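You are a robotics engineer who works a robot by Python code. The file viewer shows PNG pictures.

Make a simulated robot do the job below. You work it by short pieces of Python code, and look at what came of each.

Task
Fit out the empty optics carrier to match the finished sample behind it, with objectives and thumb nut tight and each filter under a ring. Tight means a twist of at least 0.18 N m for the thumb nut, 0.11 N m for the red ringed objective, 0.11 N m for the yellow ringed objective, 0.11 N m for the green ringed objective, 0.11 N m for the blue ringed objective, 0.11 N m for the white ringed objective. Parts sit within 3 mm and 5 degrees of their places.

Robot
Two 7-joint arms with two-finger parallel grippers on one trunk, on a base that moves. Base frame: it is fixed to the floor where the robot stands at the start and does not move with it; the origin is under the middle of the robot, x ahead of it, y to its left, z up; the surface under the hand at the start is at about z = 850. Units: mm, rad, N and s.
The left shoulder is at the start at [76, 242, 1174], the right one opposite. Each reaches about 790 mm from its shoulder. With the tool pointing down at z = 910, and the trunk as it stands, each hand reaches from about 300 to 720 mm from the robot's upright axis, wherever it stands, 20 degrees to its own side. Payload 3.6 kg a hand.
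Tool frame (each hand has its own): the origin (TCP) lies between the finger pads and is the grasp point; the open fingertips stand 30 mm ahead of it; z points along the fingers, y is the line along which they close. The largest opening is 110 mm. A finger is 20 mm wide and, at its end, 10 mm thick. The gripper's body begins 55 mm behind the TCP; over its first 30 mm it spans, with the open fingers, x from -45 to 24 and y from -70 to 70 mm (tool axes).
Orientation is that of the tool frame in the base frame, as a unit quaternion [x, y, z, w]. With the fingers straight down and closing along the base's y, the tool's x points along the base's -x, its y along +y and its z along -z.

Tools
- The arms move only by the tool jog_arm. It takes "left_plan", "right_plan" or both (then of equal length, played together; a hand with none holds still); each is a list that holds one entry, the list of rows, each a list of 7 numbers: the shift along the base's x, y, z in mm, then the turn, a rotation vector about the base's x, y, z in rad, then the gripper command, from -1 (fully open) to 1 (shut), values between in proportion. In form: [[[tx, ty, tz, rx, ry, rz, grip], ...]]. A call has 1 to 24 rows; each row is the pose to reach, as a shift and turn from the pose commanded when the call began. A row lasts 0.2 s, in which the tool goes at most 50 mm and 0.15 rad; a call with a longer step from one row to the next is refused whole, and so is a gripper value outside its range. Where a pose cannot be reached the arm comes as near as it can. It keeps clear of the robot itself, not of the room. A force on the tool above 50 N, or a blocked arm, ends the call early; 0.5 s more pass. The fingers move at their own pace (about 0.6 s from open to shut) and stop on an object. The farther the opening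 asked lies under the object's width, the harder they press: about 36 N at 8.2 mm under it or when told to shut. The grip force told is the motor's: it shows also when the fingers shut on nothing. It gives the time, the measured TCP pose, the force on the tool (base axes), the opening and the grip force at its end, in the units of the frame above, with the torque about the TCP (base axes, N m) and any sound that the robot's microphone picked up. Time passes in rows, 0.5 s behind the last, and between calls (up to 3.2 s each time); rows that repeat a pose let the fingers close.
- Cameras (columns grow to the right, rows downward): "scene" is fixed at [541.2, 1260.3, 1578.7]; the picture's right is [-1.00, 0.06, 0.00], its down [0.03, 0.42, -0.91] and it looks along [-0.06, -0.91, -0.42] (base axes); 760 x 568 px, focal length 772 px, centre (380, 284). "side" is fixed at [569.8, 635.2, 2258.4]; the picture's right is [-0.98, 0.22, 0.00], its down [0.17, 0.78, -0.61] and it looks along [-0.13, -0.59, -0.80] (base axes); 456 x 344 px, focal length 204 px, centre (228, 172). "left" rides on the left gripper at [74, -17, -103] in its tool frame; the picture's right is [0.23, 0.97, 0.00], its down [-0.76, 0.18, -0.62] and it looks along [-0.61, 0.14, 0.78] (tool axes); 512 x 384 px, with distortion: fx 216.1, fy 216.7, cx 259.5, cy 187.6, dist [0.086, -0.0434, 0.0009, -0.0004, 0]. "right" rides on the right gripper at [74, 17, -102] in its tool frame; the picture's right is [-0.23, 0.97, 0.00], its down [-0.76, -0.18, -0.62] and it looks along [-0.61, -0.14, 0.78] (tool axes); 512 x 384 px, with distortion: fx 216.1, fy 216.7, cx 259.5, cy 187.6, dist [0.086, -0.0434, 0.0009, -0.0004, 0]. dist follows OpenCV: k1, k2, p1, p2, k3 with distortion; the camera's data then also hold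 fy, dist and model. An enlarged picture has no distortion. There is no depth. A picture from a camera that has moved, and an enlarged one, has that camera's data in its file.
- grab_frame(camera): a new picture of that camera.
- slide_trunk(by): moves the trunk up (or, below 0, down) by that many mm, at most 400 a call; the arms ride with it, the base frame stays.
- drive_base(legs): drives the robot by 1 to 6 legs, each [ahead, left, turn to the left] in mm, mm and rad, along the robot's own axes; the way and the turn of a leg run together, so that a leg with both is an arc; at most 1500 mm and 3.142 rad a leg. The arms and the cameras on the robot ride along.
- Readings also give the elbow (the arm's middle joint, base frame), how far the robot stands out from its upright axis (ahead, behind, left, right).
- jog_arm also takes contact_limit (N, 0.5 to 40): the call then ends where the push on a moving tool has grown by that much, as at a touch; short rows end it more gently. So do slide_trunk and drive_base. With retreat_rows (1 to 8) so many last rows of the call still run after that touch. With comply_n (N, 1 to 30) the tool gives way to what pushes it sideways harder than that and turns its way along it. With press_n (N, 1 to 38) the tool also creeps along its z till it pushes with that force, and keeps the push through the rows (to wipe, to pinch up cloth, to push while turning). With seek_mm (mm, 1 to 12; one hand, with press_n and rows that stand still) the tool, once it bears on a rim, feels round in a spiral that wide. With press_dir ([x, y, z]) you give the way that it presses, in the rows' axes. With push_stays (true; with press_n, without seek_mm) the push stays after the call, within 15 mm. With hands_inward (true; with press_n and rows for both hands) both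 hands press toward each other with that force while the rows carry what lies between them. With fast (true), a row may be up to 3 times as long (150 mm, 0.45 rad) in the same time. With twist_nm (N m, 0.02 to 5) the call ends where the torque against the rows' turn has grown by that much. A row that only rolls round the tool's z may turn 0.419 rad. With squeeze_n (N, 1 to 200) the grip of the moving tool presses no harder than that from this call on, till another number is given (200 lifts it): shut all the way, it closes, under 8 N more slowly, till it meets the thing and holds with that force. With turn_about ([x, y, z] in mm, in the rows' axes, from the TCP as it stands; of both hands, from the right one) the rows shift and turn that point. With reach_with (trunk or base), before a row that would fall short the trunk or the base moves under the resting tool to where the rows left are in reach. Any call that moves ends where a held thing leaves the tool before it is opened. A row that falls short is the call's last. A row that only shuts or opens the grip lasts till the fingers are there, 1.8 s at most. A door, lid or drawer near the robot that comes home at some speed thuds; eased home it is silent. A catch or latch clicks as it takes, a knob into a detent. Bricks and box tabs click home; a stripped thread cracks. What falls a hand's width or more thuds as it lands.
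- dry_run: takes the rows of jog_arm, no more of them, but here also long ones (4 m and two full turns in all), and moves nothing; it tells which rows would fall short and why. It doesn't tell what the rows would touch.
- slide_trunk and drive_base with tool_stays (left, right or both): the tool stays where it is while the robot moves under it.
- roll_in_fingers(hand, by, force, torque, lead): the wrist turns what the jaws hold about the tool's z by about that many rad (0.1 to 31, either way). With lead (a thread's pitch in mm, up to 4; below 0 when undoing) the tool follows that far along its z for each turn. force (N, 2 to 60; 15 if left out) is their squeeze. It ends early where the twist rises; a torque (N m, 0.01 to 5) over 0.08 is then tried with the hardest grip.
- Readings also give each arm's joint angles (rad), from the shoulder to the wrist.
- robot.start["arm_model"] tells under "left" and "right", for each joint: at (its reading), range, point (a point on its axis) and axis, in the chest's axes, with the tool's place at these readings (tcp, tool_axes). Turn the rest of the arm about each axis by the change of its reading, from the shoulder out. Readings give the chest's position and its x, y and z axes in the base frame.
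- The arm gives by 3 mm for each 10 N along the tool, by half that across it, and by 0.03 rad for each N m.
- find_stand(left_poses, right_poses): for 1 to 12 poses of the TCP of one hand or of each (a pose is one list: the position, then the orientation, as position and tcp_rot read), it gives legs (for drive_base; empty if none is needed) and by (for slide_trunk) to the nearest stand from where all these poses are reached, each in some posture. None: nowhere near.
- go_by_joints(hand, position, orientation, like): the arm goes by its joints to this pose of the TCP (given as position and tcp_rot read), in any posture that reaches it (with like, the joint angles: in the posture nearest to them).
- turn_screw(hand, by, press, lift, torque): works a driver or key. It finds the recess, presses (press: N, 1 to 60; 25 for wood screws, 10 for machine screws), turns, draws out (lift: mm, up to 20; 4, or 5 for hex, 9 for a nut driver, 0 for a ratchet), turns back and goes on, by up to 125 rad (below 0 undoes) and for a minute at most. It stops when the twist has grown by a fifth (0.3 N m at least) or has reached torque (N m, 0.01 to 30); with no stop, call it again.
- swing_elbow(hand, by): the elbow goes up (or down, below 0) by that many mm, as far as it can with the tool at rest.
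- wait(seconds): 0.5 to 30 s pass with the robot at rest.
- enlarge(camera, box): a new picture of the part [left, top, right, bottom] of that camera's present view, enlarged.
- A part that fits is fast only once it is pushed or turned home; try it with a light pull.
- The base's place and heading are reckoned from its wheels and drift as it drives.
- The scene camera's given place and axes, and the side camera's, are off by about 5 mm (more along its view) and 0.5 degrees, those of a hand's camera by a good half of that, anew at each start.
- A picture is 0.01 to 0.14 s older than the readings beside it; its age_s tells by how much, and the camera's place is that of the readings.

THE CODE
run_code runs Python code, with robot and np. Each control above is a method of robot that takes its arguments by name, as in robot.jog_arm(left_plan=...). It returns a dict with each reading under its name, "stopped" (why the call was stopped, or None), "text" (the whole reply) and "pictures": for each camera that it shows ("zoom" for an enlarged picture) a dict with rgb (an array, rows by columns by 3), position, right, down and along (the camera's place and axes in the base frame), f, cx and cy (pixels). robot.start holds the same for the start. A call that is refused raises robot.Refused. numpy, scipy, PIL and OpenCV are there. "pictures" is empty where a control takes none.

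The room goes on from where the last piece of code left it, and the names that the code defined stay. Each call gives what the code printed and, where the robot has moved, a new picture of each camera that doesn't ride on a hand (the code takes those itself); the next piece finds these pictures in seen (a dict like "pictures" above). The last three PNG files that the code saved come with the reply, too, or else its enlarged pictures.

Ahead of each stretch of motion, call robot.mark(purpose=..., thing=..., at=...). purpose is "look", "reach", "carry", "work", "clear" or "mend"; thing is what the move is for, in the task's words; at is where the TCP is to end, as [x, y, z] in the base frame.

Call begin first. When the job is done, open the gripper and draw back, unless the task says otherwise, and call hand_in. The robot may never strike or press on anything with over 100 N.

Request:
begin()

```text
The code runs in /workdir/runs/start0.
time: 0.0
left_position: [447.2, 160.2, 1203.3]
left_tcp_rot: [-0.001, 1.0, -0.001, 0.001]
left_wrist_force: [0.1, -0.1, -0.9]
left_torque: [0.04, -0.01, 0.02]
left_finger_gap: 110.1
left_grip_force: 0.0
left_joint angles: [2.388, 0.621, -1.738, 1.709, 2.861, -2.129, 1.82]
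left_elbow: [293.3, 399.3, 1334.5]
right_position: [436.6, -288.7, 1163.9]
right_tcp_rot: [0.0, 1.0, -0.001, 0.0]
right_wrist_force: [-0.3, 0.3, 0.0]
right_torque: [0.0, 0.01, 0.04]
right_finger_gap: 109.7
right_grip_force: 0.1
right_joint angles: [2.513, 0.962, -1.988, 1.864, -1.798, 2.08, -3.011]
right_elbow: [225.3, -481.5, 1309.2]
trunk travel left (down, up): [-290.0, 473.0]
robot x, y, heading: [0.7, 4.6, -0.0]
stands out: [502.0, 274.0, 468.0, 556.0]
chest position: [57.5, 0.6, 1176.6]
chest axes: [[0.9876, 0.0, -0.1571], [0.0, 1.0, 0.0001], [0.1571, -0.0001, 0.9876]]
at 0 s; pictures: scene, side
```

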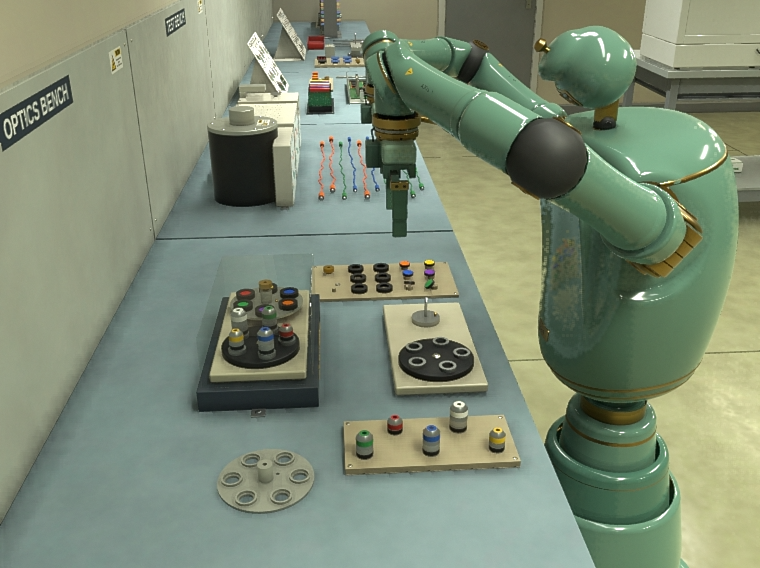

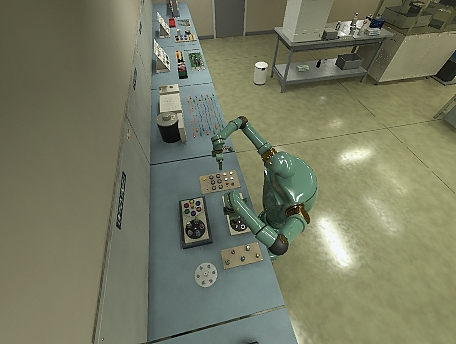

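```python
from PIL import Image
import os
print(os.getcwd())
print(robot.start.keys())
def save(p,name,scale=1):
    im=Image.fromarray(np.asarray(p['rgb']).astype(np.uint8))
    if scale!=1: im=im.resize((int(im.width*scale),int(im.height*scale)),Image.LANCZOS)
    im.save(name)
z1=robot.enlarge(camera='scene',box=[190,260,340,410])['pictures']['zoom']
z2=robot.enlarge(camera='scene',box=[310,240,470,320])['pictures']['zoom']
z3=robot.enlarge(camera='scene',box=[370,285,500,400])['pictures']['zoom']
for z in (z1,z2,z3): print({k:(v if k!='rgb' else v.shape) for k,v in z.items()})
save(z1,'z1.png');save(z2,'z2.png');save(z3,'z3.png')
print(robot.start['arm_model'])
```

```text
/workdir/runs/start0
dict_keys(['stopped', 'text', 'time', 'left_position', 'left_tcp_rot', 'left_wrist_force', 'left_torque', 'left_finger_gap', 'left_grip_force', 'left_joint angles', 'left_elbow', 'right_position', 'right_tcp_rot', 'right_wrist_force', 'right_torque', 'right_finger_gap', 'right_grip_force', 'right_joint angles', 'right_elbow', 'trunk travel left (down, up)', 'robot x, y, heading', 'stands out', 'chest position', 'chest axes', 'pictures', 'arm_model'])
{'position': array([ 541.2, 1260.3, 1578.7]), 'right': array([-0.9981,  0.0611,  0.    ]), 'down': array([ 0.0256,  0.4187, -0.9078]), 'along': array([-0.0554, -0.9061, -0.4195]), 'f': 2921.5, 'cx': 815.5, 'cy': 90.9, 'age_s': 0.02, 'rgb': (568, 760, 3)}
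{'position': array([ 541.2, 1260.3, 1578.7]), 'right': array([-0.9981,  0.0611,  0.    ]), 'down': array([ 0.0256,  0.4187, -0.9078]), 'along': array([-0.0554, -0.9061, -0.4195]), 'f': 3664.7, 'cx': 332.5, 'cy': 303.0, 'age_s': 0.02, 'rgb': (568, 760, 3)}
{'position': array([ 541.2, 1260.3, 1578.7]), 'right': array([-0.9981,  0.0611,  0.    ]), 'down': array([ 0.0256,  0.4187, -0.9078]), 'along': array([-0.0554, -0.9061, -0.4195]), 'f': 3810.6, 'cx': 108.3, 'cy': -4.9, 'age_s': 0.02, 'rgb': (568, 760, 3)}
{'left': {'at': [2.38744, 0.62151, -1.73748, 1.70833, 2.8599, -2.1286, 1.82073], 'range': [[-1.15192, 2.96706], [-0.40143, 2.56563], [-2.56563, 2.56563], [0.03491, 2.51327], [-2.86234, 2.86234], [-2.86234, 2.86234], [-3.00197, 3.00197]], 'point': [[19.3, 173.8, 0.2], [19.3, 241.8, 0.2], [71.4, 296.3, 55.7], [207.9, 400.1, 194.1], [265.9, 333.1, 232.8], [350.7, 162.0, 276.1], [359.5, 161.9, 221.8]], 'axis': [[0.0, -1.0, 0.0001], [-0.7293, 0.0, 0.6842], [-0.5563, -0.5823, -0.5929], [0.653, 0.1349, -0.7452], [-0.4327, 0.874, -0.221], [-0.9092, 0.2126, 0.3579], [-0.1612, 0.0019, 0.9869]], 'slides': [False, False, False, False, False, False, False], 'tcp': [381.3, 161.6, 88.5], 'tool_axes': [[-0.9869, -0.003, -0.1611], [-0.0027, 1.0, -0.0024], [0.1612, -0.0019, -0.9869]]}, 'right': {'at': [2.5124, 0.96098, -1.9881, 1.86349, -1.79821, 2.08061, -3.00999], 'range': [[-1.15192, 2.96706], [-0.40143, 2.56563], [-2.56563, 2.56563], [0.03491, 2.51327], [-2.86234, 2.86234], [-2.86234, 2.86234], [-3.00197, 3.00197]], 'point': [[19.3, -173.6, 0.2], [19.3, -241.6, 0.2], [50.9, -318.4, 43.6], [146.8, -482.1, 155.5], [221.5, -432.6, 191.6], [346.6, -288.1, 234.4], [355.2, -288.1, 180.1]], 'axis': [[0.0, -1.0, 0.0001], [0.8089, 0.0, -0.588], [0.3367, -0.8198, 0.4632], [-0.5441, 0.2321, 0.8063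], [0.6386, 0.7378, 0.2185], [-0.0334, 0.8584, -0.5118], [0.1568, -0.0001, -0.9876]], 'slides': [False, False, False, False, False, False, False], 'tcp': [376.4, -288.1, 46.8], 'tool_axes': [[-0.9876, 0.0004, -0.1568], [0.0004, 1.0, 0.0], [0.1568, -0.0001, -0.9876]]}}
at 0 s; pictures: z1.png, z2.png, z3.png
```

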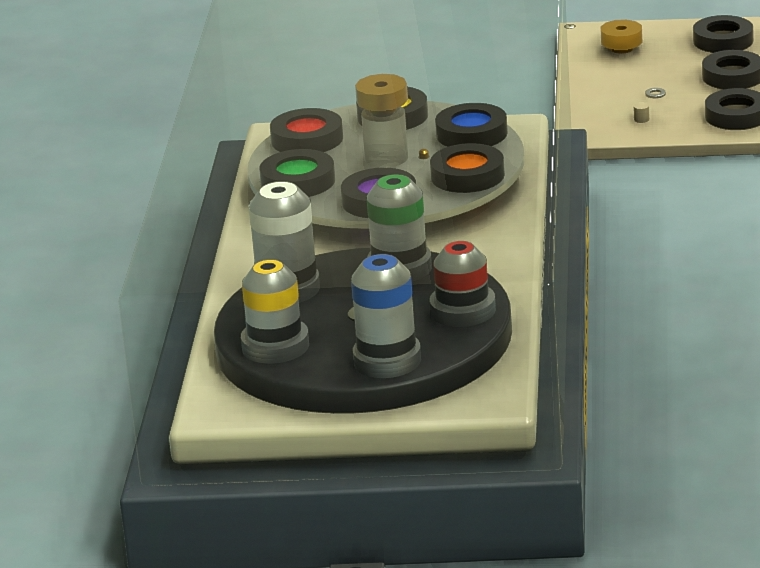

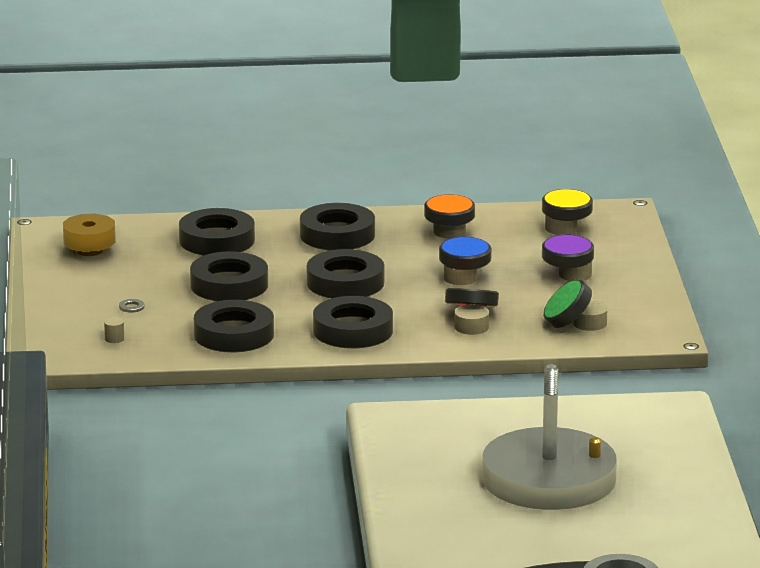

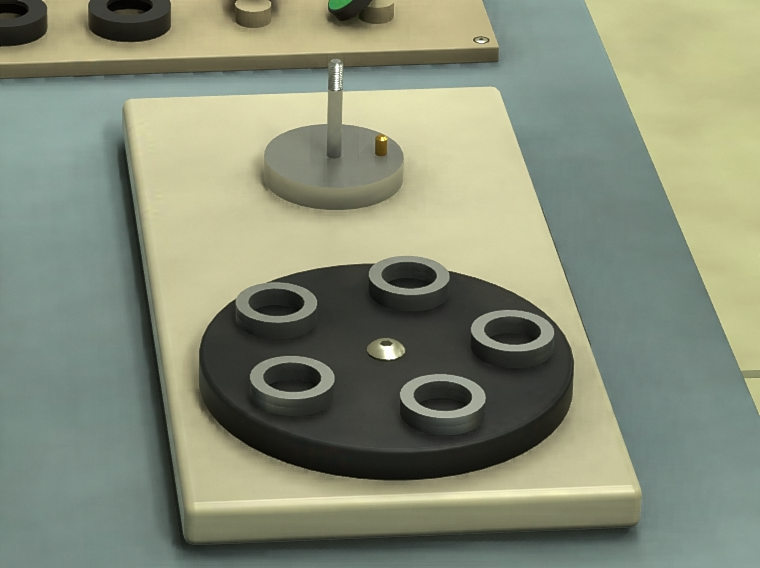

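```python
z4=robot.enlarge(camera='scene',box=[385,250,445,300])['pictures']['zoom']
save(z4,'z4.png')
L0=robot.grab_frame(camera='left')['pictures']['left']
R0=robot.grab_frame(camera='right')['pictures']['right']
print({k:(v if k!='rgb' else v.shape) for k,v in L0.items()})
print({k:(v if k!='rgb' else v.shape) for k,v in R0.items()})
save(L0,'L0.png',2);save(R0,'R0.png',2)
```

```text
{'position': array([ 372.9,  146.2, 1305.4]), 'right': array([-0.2305,  0.9731, -0.0032]), 'down': array([0.7581, 0.1816, 0.6263]), 'along': array([ 0.6099,  0.142 , -0.7796]), 'f': 216.1, 'cx': 259.5, 'cy': 187.6, 'fy': 216.7, 'dist': array([ 0.086 , -0.0434,  0.0009, -0.0004,  0.    ]), 'model': 'radial', 'age_s': 0.033, 'rgb': (384, 512, 3)}
{'position': array([ 361.3, -271.2, 1266.3]), 'right': array([0.228 , 0.9737, 0.0012]), 'down': array([ 0.7611, -0.179 ,  0.6234]), 'along': array([ 0.6071, -0.1412, -0.782 ]), 'f': 216.1, 'cx': 259.5, 'cy': 187.6, 'fy': 216.7, 'dist': array([ 0.086 , -0.0434,  0.0009, -0.0004,  0.    ]), 'model': 'radial', 'age_s': 0.02, 'rgb': (384, 512, 3)}
at 0 s; pictures: z4.png, L0.png, R0.png
```

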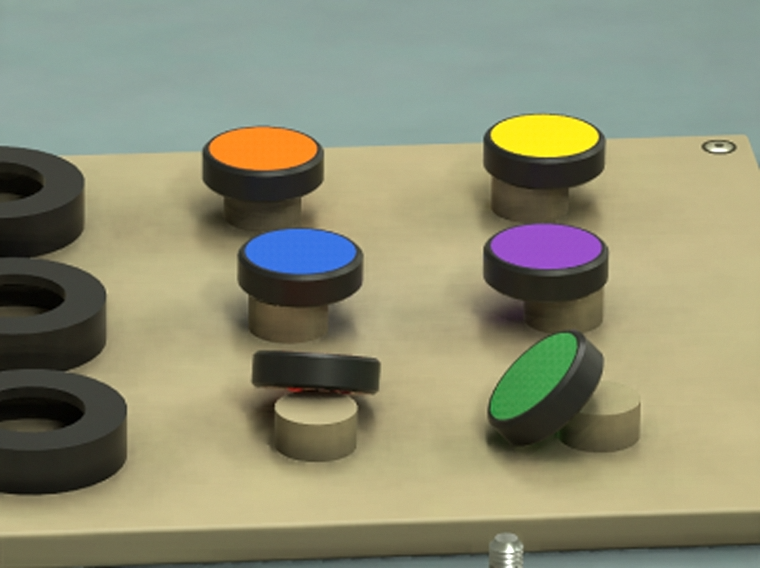

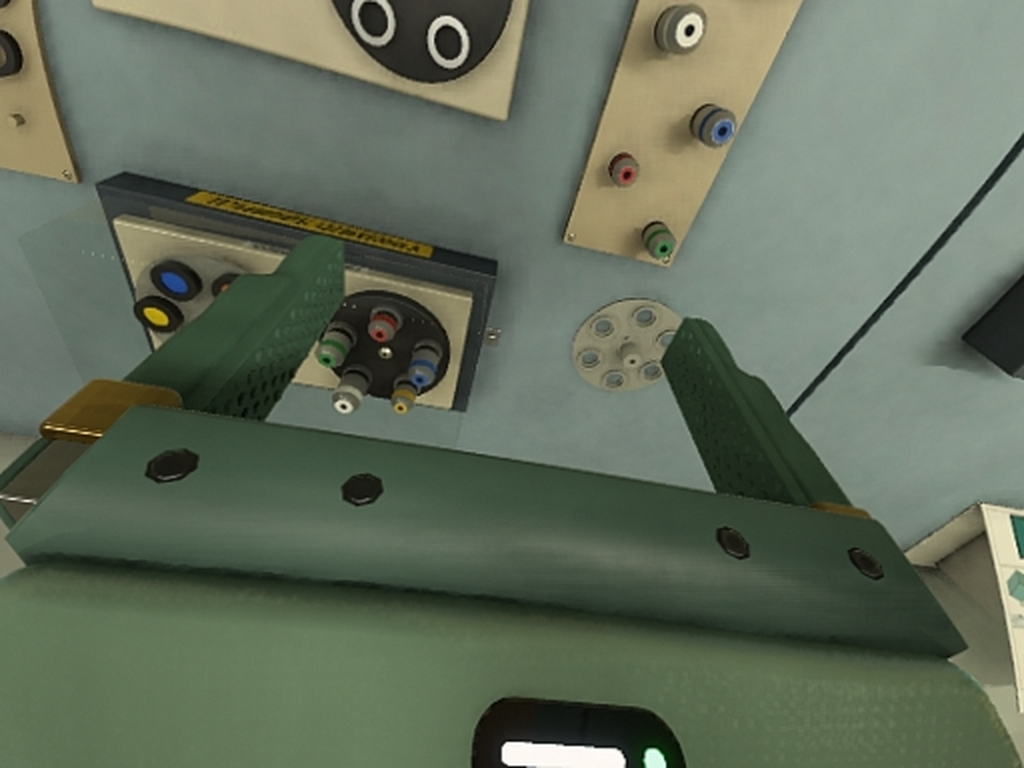

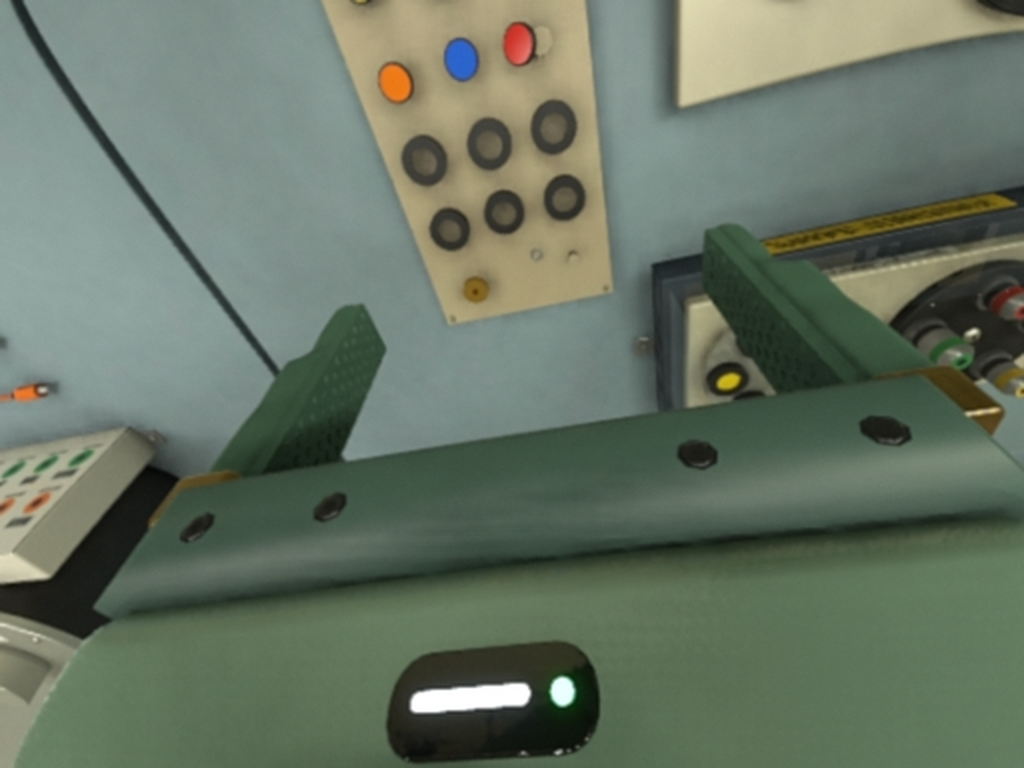

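```python
def zoom(cam,box,name=None):
    z=robot.enlarge(camera=cam,box=[int(b) for b in box])['pictures']['zoom']
    if name: save(z,name)
    return z
zs1=zoom('scene',[222,268,312,335],'a.png')
zs2=zoom('scene',[205,435,325,525],'b.png')
zs3=zoom('scene',[335,385,530,480],'c.png')
```

```text
at 0 s; pictures: a.png, b.png, c.png
```

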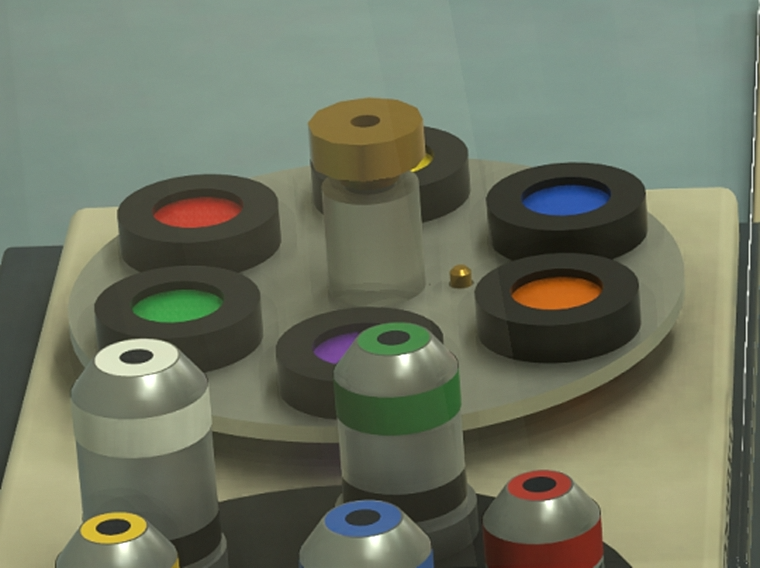

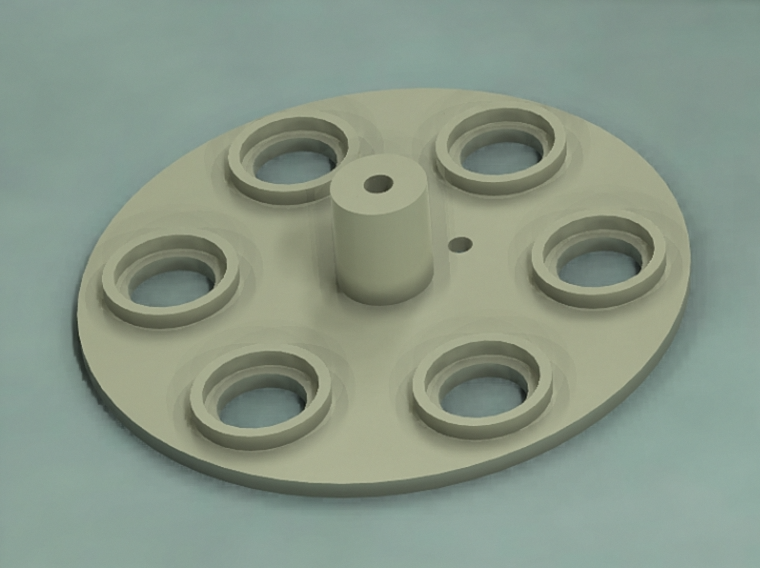

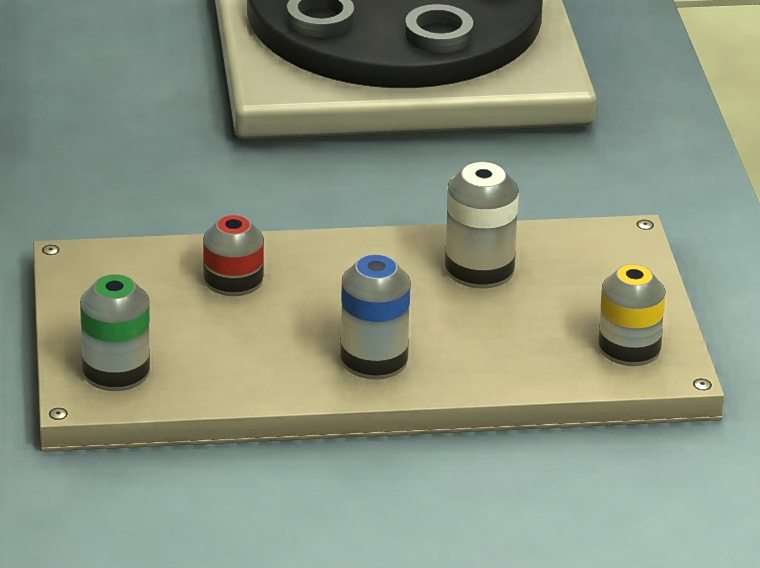

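```python
za=zoom('scene',[250,274,282,300],'a.png')
zb=zoom('scene',[315,258,355,298],'b.png')
zc=zoom('scene',[405,290,450,330],'c.png')
for z in (za,zb,zc): print(z['f'],z['cx'],z['cy'])
```

```text
12344.2 2204.0 236.0
10955.4 1019.0 369.2
10955.4 -294.5 -85.2
at 0 s; pictures: a.png, b.png, c.png
```

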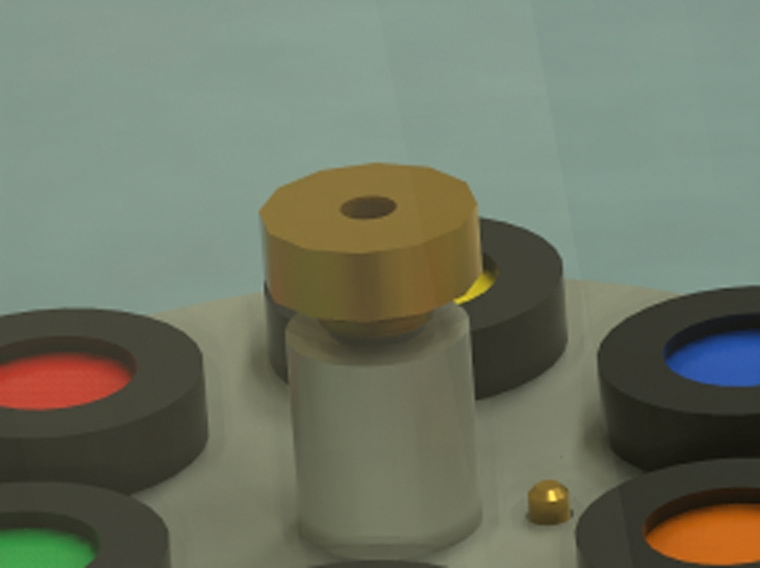

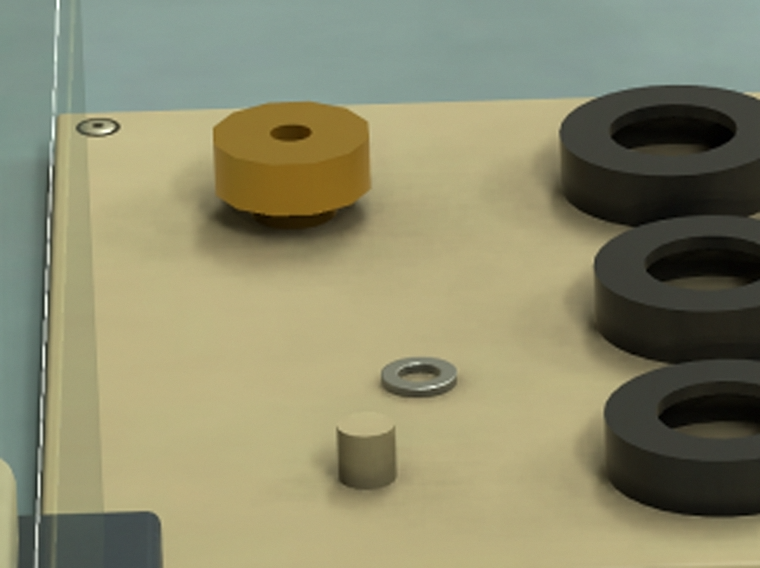

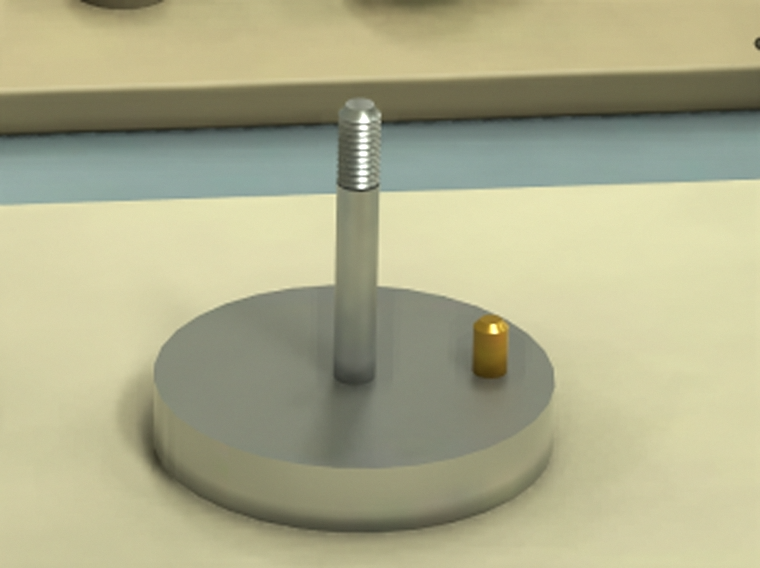

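```python
import cv2
im=za['rgb'][270:390,280:480].astype(float)
im=np.clip((im-40)/(130-40),0,1)*255
Image.fromarray(im.astype(np.uint8)).resize((1000,600),Image.BICUBIC).save('a.png')
zl=zoom('left',[280,140,365,204],'b.png')
print({k:(v if k!='rgb' else v.shape) for k,v in zl.items()})
zr=zoom('right',[220,100,305,164],'c.png')
print({k:(v if k!='rgb' else v.shape) for k,v in zr.items()})
```

```text
{'position': array([ 372.9,  146.2, 1305.4]), 'right': array([-0.2305,  0.9731, -0.0032]), 'down': array([0.7581, 0.1816, 0.6263]), 'along': array([ 0.6099,  0.142 , -0.7796]), 'f': 1304.2, 'cx': -118.6, 'cy': 285.1, 'age_s': 0.033, 'rgb': (384, 512, 3)}
{'position': array([ 361.3, -271.2, 1266.3]), 'right': array([0.228 , 0.9737, 0.0012]), 'down': array([ 0.7611, -0.179 ,  0.6234]), 'along': array([ 0.6071, -0.1412, -0.782 ]), 'f': 1307.0, 'cx': 237.9, 'cy': 523.8, 'age_s': 0.02, 'rgb': (384, 512, 3)}
at 0 s; pictures: a.png, b.png, c.png
```

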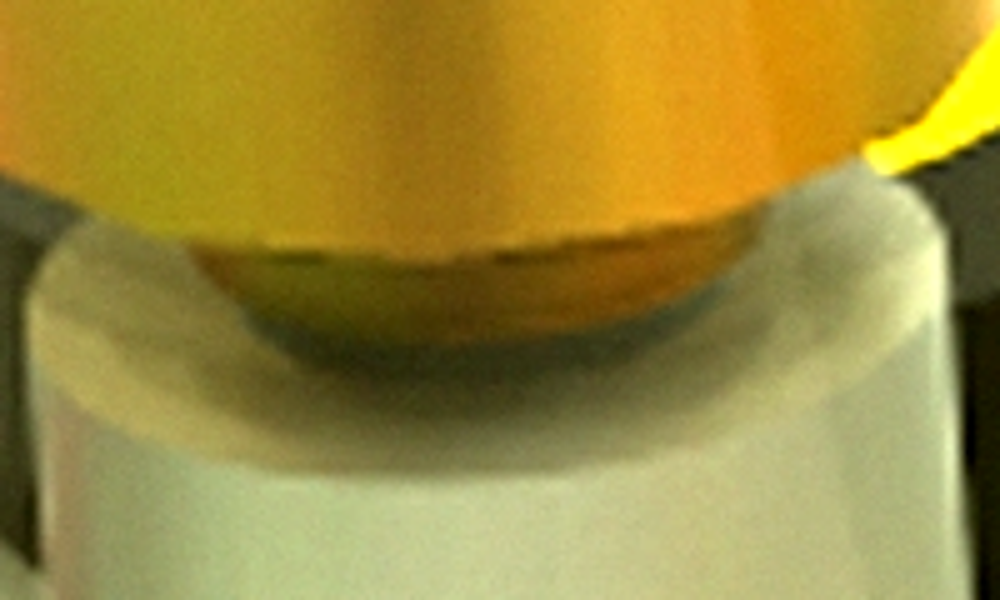

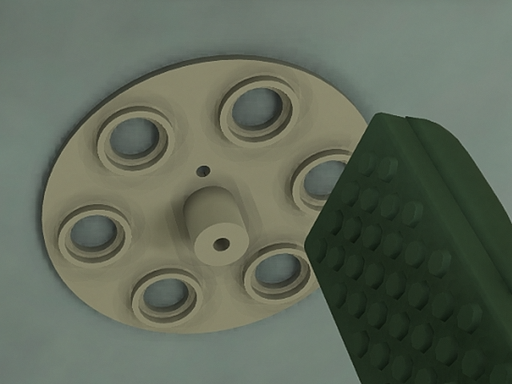

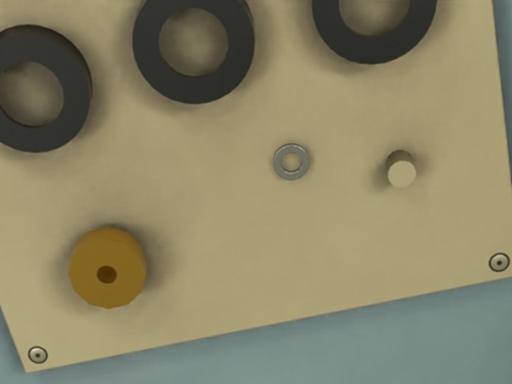

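```python
from scipy.spatial.transform import Rotation as Rot
from scipy.optimize import least_squares
from scipy import ndimage as ndi
np.set_printoptions(precision=2,suppress=True,linewidth=160)
def camR(p):
    R=np.array([p['right'],p['down'],p['along']],float)
    u,s,vt=np.linalg.svd(R); return u@vt
def mosaic(cam,box,mag=6.0):
    W,H=(760,568) if cam=='scene' else ((456,344) if cam=='side' else (512,384))
    tw,th=int(W/mag),int(H/mag)
    l,t,r,b=box
    nx=max(1,int(np.ceil((r-l-tw)/(tw*0.8)))+1); ny=max(1,int(np.ceil((b-t-th)/(th*0.8)))+1)
    xs=np.linspace(l,r-tw,nx) if nx>1 else [min(l,W-tw)]; ys=np.linspace(t,b-th,ny) if ny>1 else [min(t,H-th)]
    tiles=[zoom(cam,[int(x),int(y),int(x)+tw,int(y)+th]) for y in ys for x in xs]
    F=float(np.median([z['f'] for z in tiles]))
    x0=min((0-z['cx'])/z['f'] for z in tiles); x1=max((W-z['cx'])/z['f'] for z in tiles)
    y0=min((0-z['cy'])/z['f'] for z in tiles); y1=max((H-z['cy'])/z['f'] for z in tiles)
    CX,CY=-x0*F,-y0*F; w,h=int((x1-x0)*F),int((y1-y0)*F)
    acc=np.zeros((h,w,3),np.float32); wt=np.zeros((h,w),np.float32)
    yy,xx=np.mgrid[0:H,0:W]; w0=(np.minimum(np.minimum(xx,W-1-xx),np.minimum(yy,H-1-yy)).astype(np.float32)+0.01)**2
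    for z in tiles:
        s=F/z['f']; 
        # continuous coords: pixel i has centre i+0.5
        M=np.array([[s,0,CX-s*z['cx']+0.5*s-0.5],[0,s,CY-s*z['cy']+0.5*s-0.5]])
        ww=cv2.warpAffine(w0,M,(w,h)); acc+=cv2.warpAffine(z['rgb'].astype(np.float32),M,(w,h),flags=cv2.INTER_CUBIC,borderMode=cv2.BORDER_REPLICATE)*ww[...,None]; wt+=ww
    rgb=np.clip(acc/np.maximum(wt,1e-6)[...,None],0,255).astype(np.uint8)
    p=dict(tiles[0]); p.update(rgb=rgb,f=F,cx=CX,cy=CY,cam=cam); return p
def proj(p,X):
    X=np.asarray(X,float); c=(X-p['position'])@camR(p).T
    return np.stack([p['f']*c[...,0]/c[...,2]+p['cx'],p['f']*c[...,1]/c[...,2]+p['cy']],-1)
def ray(p,uv):
    uv=np.asarray(uv,float); d=np.stack([(uv[...,0]-p['cx'])/p['f'],(uv[...,1]-p['cy'])/p['f'],np.ones(uv.shape[:-1])],-1)@camR(p)
    return d/np.linalg.norm(d,axis=-1,keepdims=True)
def onz(p,uv,z):
    d=ray(p,uv); return p['position']+d*((z-p['position'][2])/d[...,2])[...,None]
def tri(obs):
    A=np.zeros((3,3));b=np.zeros(3)
    for p,uv in obs:
        d=ray(p,uv);M=np.eye(3)-np.outer(d,d);A+=M;b+=M@p['position']
    X=np.linalg.solve(A,b)
    return X,[float(np.linalg.norm(np.cross(X-p['position'],ray(p,uv)))) for p,uv in obs]
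MS=mosaic('scene',[190,240,540,525]); print(MS['rgb'].shape)
ML=mosaic('left',[0,0,410,215]); print(ML['rgb'].shape)
MR=mosaic('right',[150,0,512,215]); print(MR['rgb'].shape)
MD=mosaic('side',[170,165,275,295]); print(MD['rgb'].shape)
save(ML,'a.png',0.6);save(MR,'b.png',0.6);save(MD,'c.png',1.3)
```

```text
(1720, 2111, 3)
(1366, 2560, 3)
(1345, 2251, 3)
(782, 630, 3)
at 0 s; pictures: a.png, b.png, c.png
```

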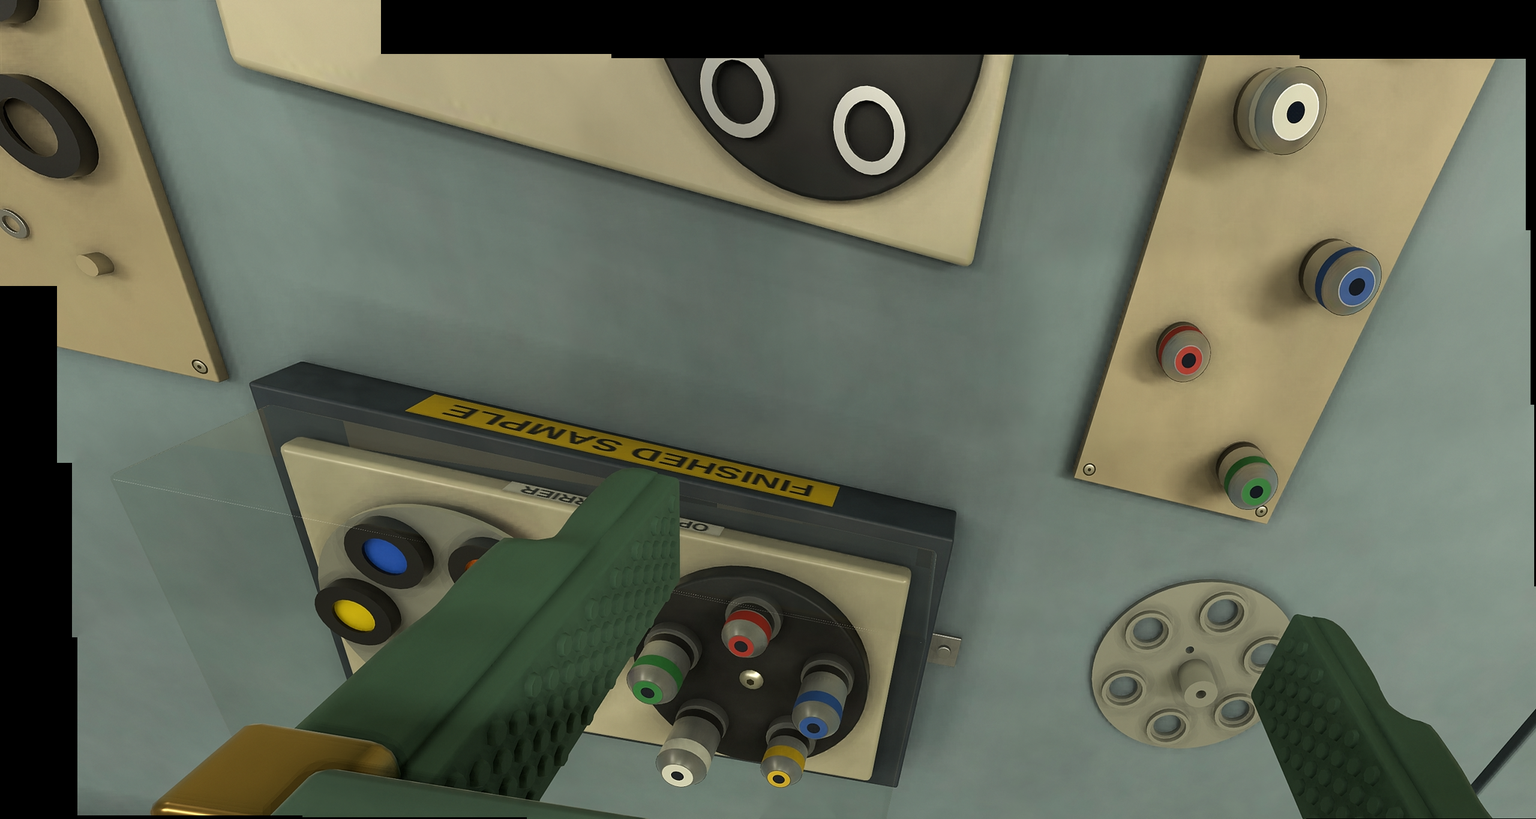

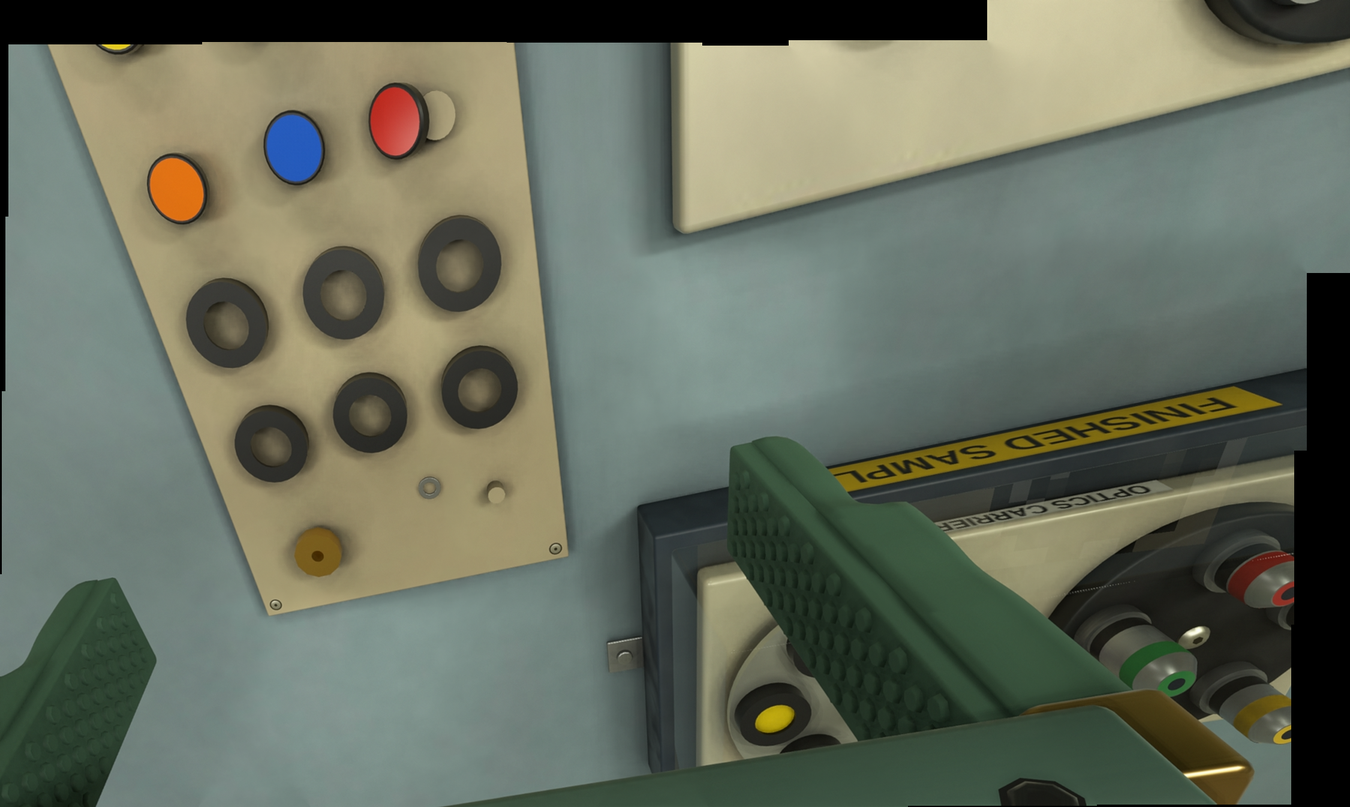

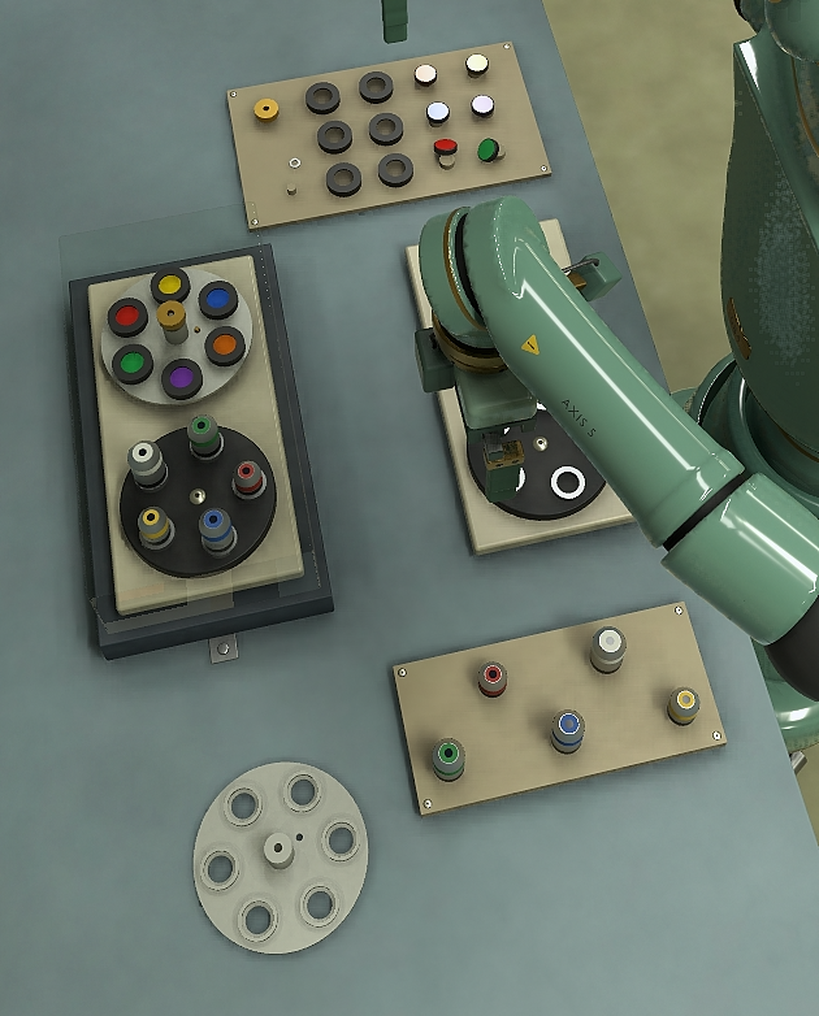

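```python
save(MS,'a.png',0.7)
import pickle
pickle.dump((MS,ML,MR,MD),open('m0.pkl','wb'))
```

```text
at 0 s; pictures: a.png
```

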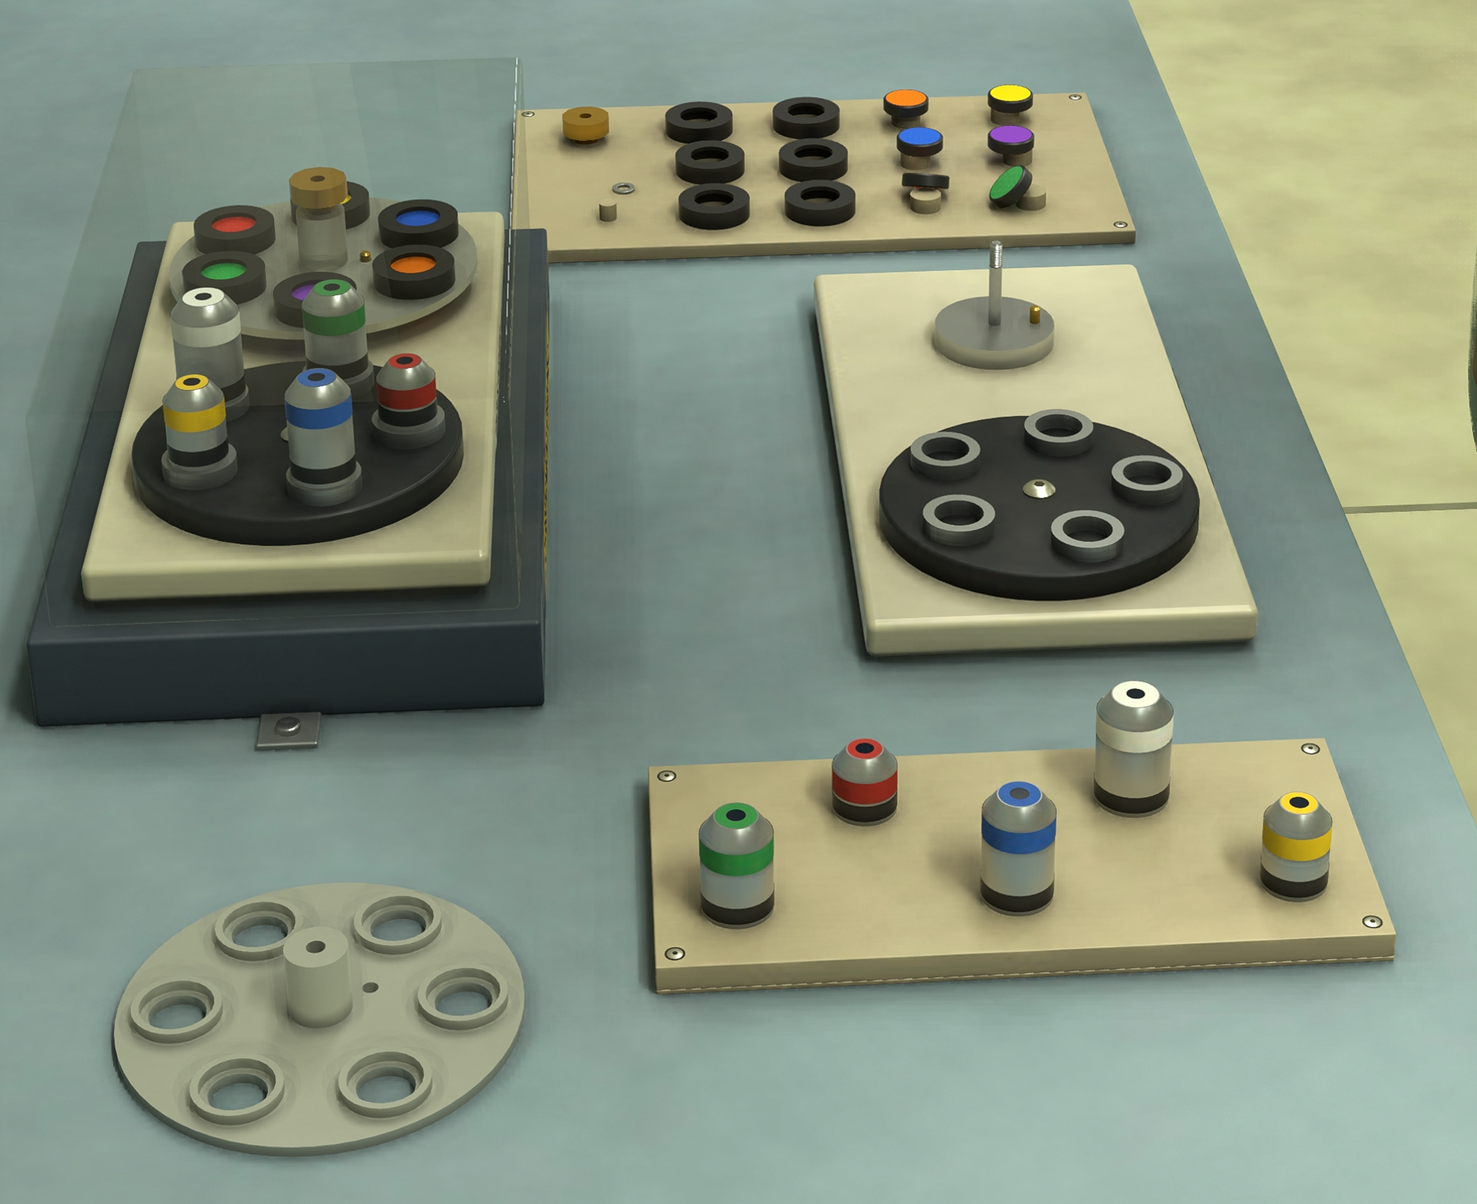

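```python
ptsS=dict(nut=(585,116),washer=(623,188),tA=(528,114),tB=(1075,97),tC=(1120,224),fo=(905,98),fy=(1010,93),fb=(919,136),fp=(1010,134),
 r1=(698,114),r2=(805,109),r3=(709,154),r4=(812,152),r5=(713,198),r6=(819,195),hub=(315,947),idx=(370,987),
 og=(736,815),orr=(864,748),ob=(1019,793),ow=(1135,693),oy=(1298,802),uA=(666,776),uB=(675,953),uC=(1310,748),uD=(1372,921),
 sy=(191,381),sw=(203,296),sb=(316,377),sg=(331,287),sr=(404,360),pw=(945,451),pg=(1058,426),pr=(1146,473),pb=(1087,530),py=(958,514),post=(607,205))
ptsL=dict(ow=(1295,112),ob=(1356,287),orr=(1188,360),og=(1256,492),uA=(1089,468),uB=(1261,511),hub=(1201,694),idx=(1189,650),tD=(199,367),washer=(13,223),pw=(737,93),py=(868,130),sr=(740,646),sg=(647,692),sw=(677,775),sy=(778,778),sb=(813,728),post=(92,265))
ptsR=dict(fo=(177,188),fb=(294,147),r2=(227,323),r4=(343,293),r6=(459,264),r1=(271,444),r3=(370,413),r5=(479,388),washer=(429,487),post=(497,494),nut=(317,556),tA=(275,604),tD=(555,548),sg=(1177,683))
ptsD=dict(nut=(266,108),washer=(294,162),tA=(233,94),tB=(507,46),tC=(544,168),tD=(254,222),fo=(425,73),fy=(477,63),fb=(437,111),fp=(482,104),orr=(493,674),ow=(609,641),ob=(569,723),og=(448,753),oy=(685,699),uA=(402,672),uB=(428,803),uC=(678,610),uD=(716,735),hub=(278,848),idx=(299,837),sg=(201,426),sr=(246,471),sb=(213,519),sy=(150,519),sw=(142,453),pb=(568,482))
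views0=[(MS,ptsS,0.7),(ML,ptsL,0.6),(MR,ptsR,0.6),(MD,ptsD,1.3)]
def corr(p,c):
    q=dict(p); R=camR(p); q['position']=p['position']+R.T@c[:3]
    R2=Rot.from_rotvec(c[3:]).as_matrix()@R
    q['right'],q['down'],q['along']=R2; return q
names=sorted({k for _,d,_ in views0 for k in d if sum(k in dd for _,dd,_ in views0)>=2})
X0=np.array([tri([(p,(np.array(d[k])+0.5)/s) for p,d,s in views0 if k in d])[0] for k in names])
sig={'scene':[4,4,7,.007,.007,.007],'side':[4,4,7,.007,.007,.007],'left':[2,2,3,.004,.004,.004],'right':[2,2,3,.004,.004,.004]}
def res(x):
    C=x[:24].reshape(4,6); X=x[24:].reshape(-1,3); r=[]
    for (p,d,s),c in zip(views0,C):
        q=corr(p,c); ii=[i for i,k in enumerate(names) if k in d]
        r.append(((proj(q,X[ii])*s-(np.array([d[names[i]] for i in ii])+0.5))/0.6).ravel()); r.append(c/np.array(sig[p['cam']]))
    return np.concatenate(r)
o=least_squares(res,np.r_[np.zeros(24),X0.ravel()],x_scale=np.r_[np.tile([1,1,1,.002,.002,.002],4),np.ones(X0.size)])
print(np.sqrt(np.mean(o.fun**2)),np.abs(o.fun).max()); C0=o.x[:24].reshape(4,6); print(C0*[1,1,1,57.3,57.3,57.3])
P=dict(zip(names,o.x[24:].reshape(-1,3)))
for k in names: print(k,P[k])
for k in ('pg','pr'): print(k,onz(corr(MS,C0[0]),(np.array(ptsS[k])+.5)/.7,P['pw'][2]))
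```

```text
0.5673156486082918 1.9124692076456995
[[-1.42 -4.87  2.24  0.05 -0.33 -0.35]
 [ 1.01 -1.24  0.9  -0.01 -0.11  0.1 ]
 [-0.41  0.76  1.13 -0.08  0.18  0.18]
 [ 1.11  1.45 -3.12  0.03 -0.02 -0.16]]
fb [ 373.96 -318.02  878.29]
fo [ 376.24 -369.09  878.49]
fp [ 325.23 -315.14  879.13]
fy [ 318.3  -369.15  879.51]
hub [647.64 352.76 884.05]
idx [631.21 343.01 858.48]
nut [ 550.64 -361.69  877.  ]
ob [403.54 318.4  910.04]
og [502.79 318.29 905.85]
orr [452.93 262.61 892.88]
ow [353.65 263.02 912.22]
oy [304.29 318.81 901.29]
pb [348.58 115.5  893.19]
post [ 540.4  -260.74  870.65]
pw [399.79  45.02 892.66]
py [399.72  98.48 892.93]
r1 [ 488.49 -367.34  873.17]
r2 [ 430.32 -368.6   873.82]
r3 [ 484.89 -315.19  872.73]
r4 [ 430.54 -313.77  872.8 ]
r5 [ 485.3  -261.23  872.27]
r6 [ 430.97 -261.08  872.24]
sb [657.   114.54 976.12]
sg [656.71  27.51 972.05]
sr [625.22  70.97 959.27]
sw [707.78  43.98 978.03]
sy [708.16  97.74 967.02]
tA [ 582.04 -398.04  863.24]
tB [ 278.08 -395.81  864.37]
tC [ 278.86 -231.38  864.36]
tD [ 583.23 -233.83  863.58]
uA [525.2  237.39 866.54]
uB [525.54 342.85 866.87]
uC [280.86 238.61 867.64]
uD [281.24 343.92 867.59]
washer [ 531.62 -295.26  864.11]
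pg [348.14  26.94 892.66]
pr [316.76  70.18 892.66]
at 0 s; pictures: none, as the robot has not moved
```

```python
MSF=mosaic('scene',[340,110,466,245])
save(MSF,'a.png',1.3)
st=robot.start
def tool(r,h): return np.array(r[h+'_position'],float),Rot.from_quat(r[h+'_tcp_rot']).as_matrix()
for h in ('left','right'):
    p,R=tool(st,h)
    for sy in (1,-1):
        print(h,sy,[ (proj(corr(MSF,C0[0]),p+R@np.array([sx*10,sy*yy,30]))*1.3).round(1) for sx in (1,-1) for yy in (55,65)])
MDF=mosaic('side',[195,125,271,225]); save(MDF,'b.png',1.6)
```

```text
left 1 [array([500.3, 995.4]), array([ 505.7, 1015.3]), array([392.7, 998.3]), array([ 397.2, 1018.2])]
left -1 [array([446.5, 796. ]), array([442. , 779.5]), array([347.6, 798.5]), array([343.9, 781.9])]
right 1 [array([369.8, 498.5]), array([372.9, 510. ]), array([291.7, 500.3]), array([294.2, 511.8])]
right -1 [array([338.6, 380.6]), array([335.9, 370.6]), array([265.1, 382.2]), array([262.9, 372.2])]
at 0 s; pictures: a.png, b.png
```

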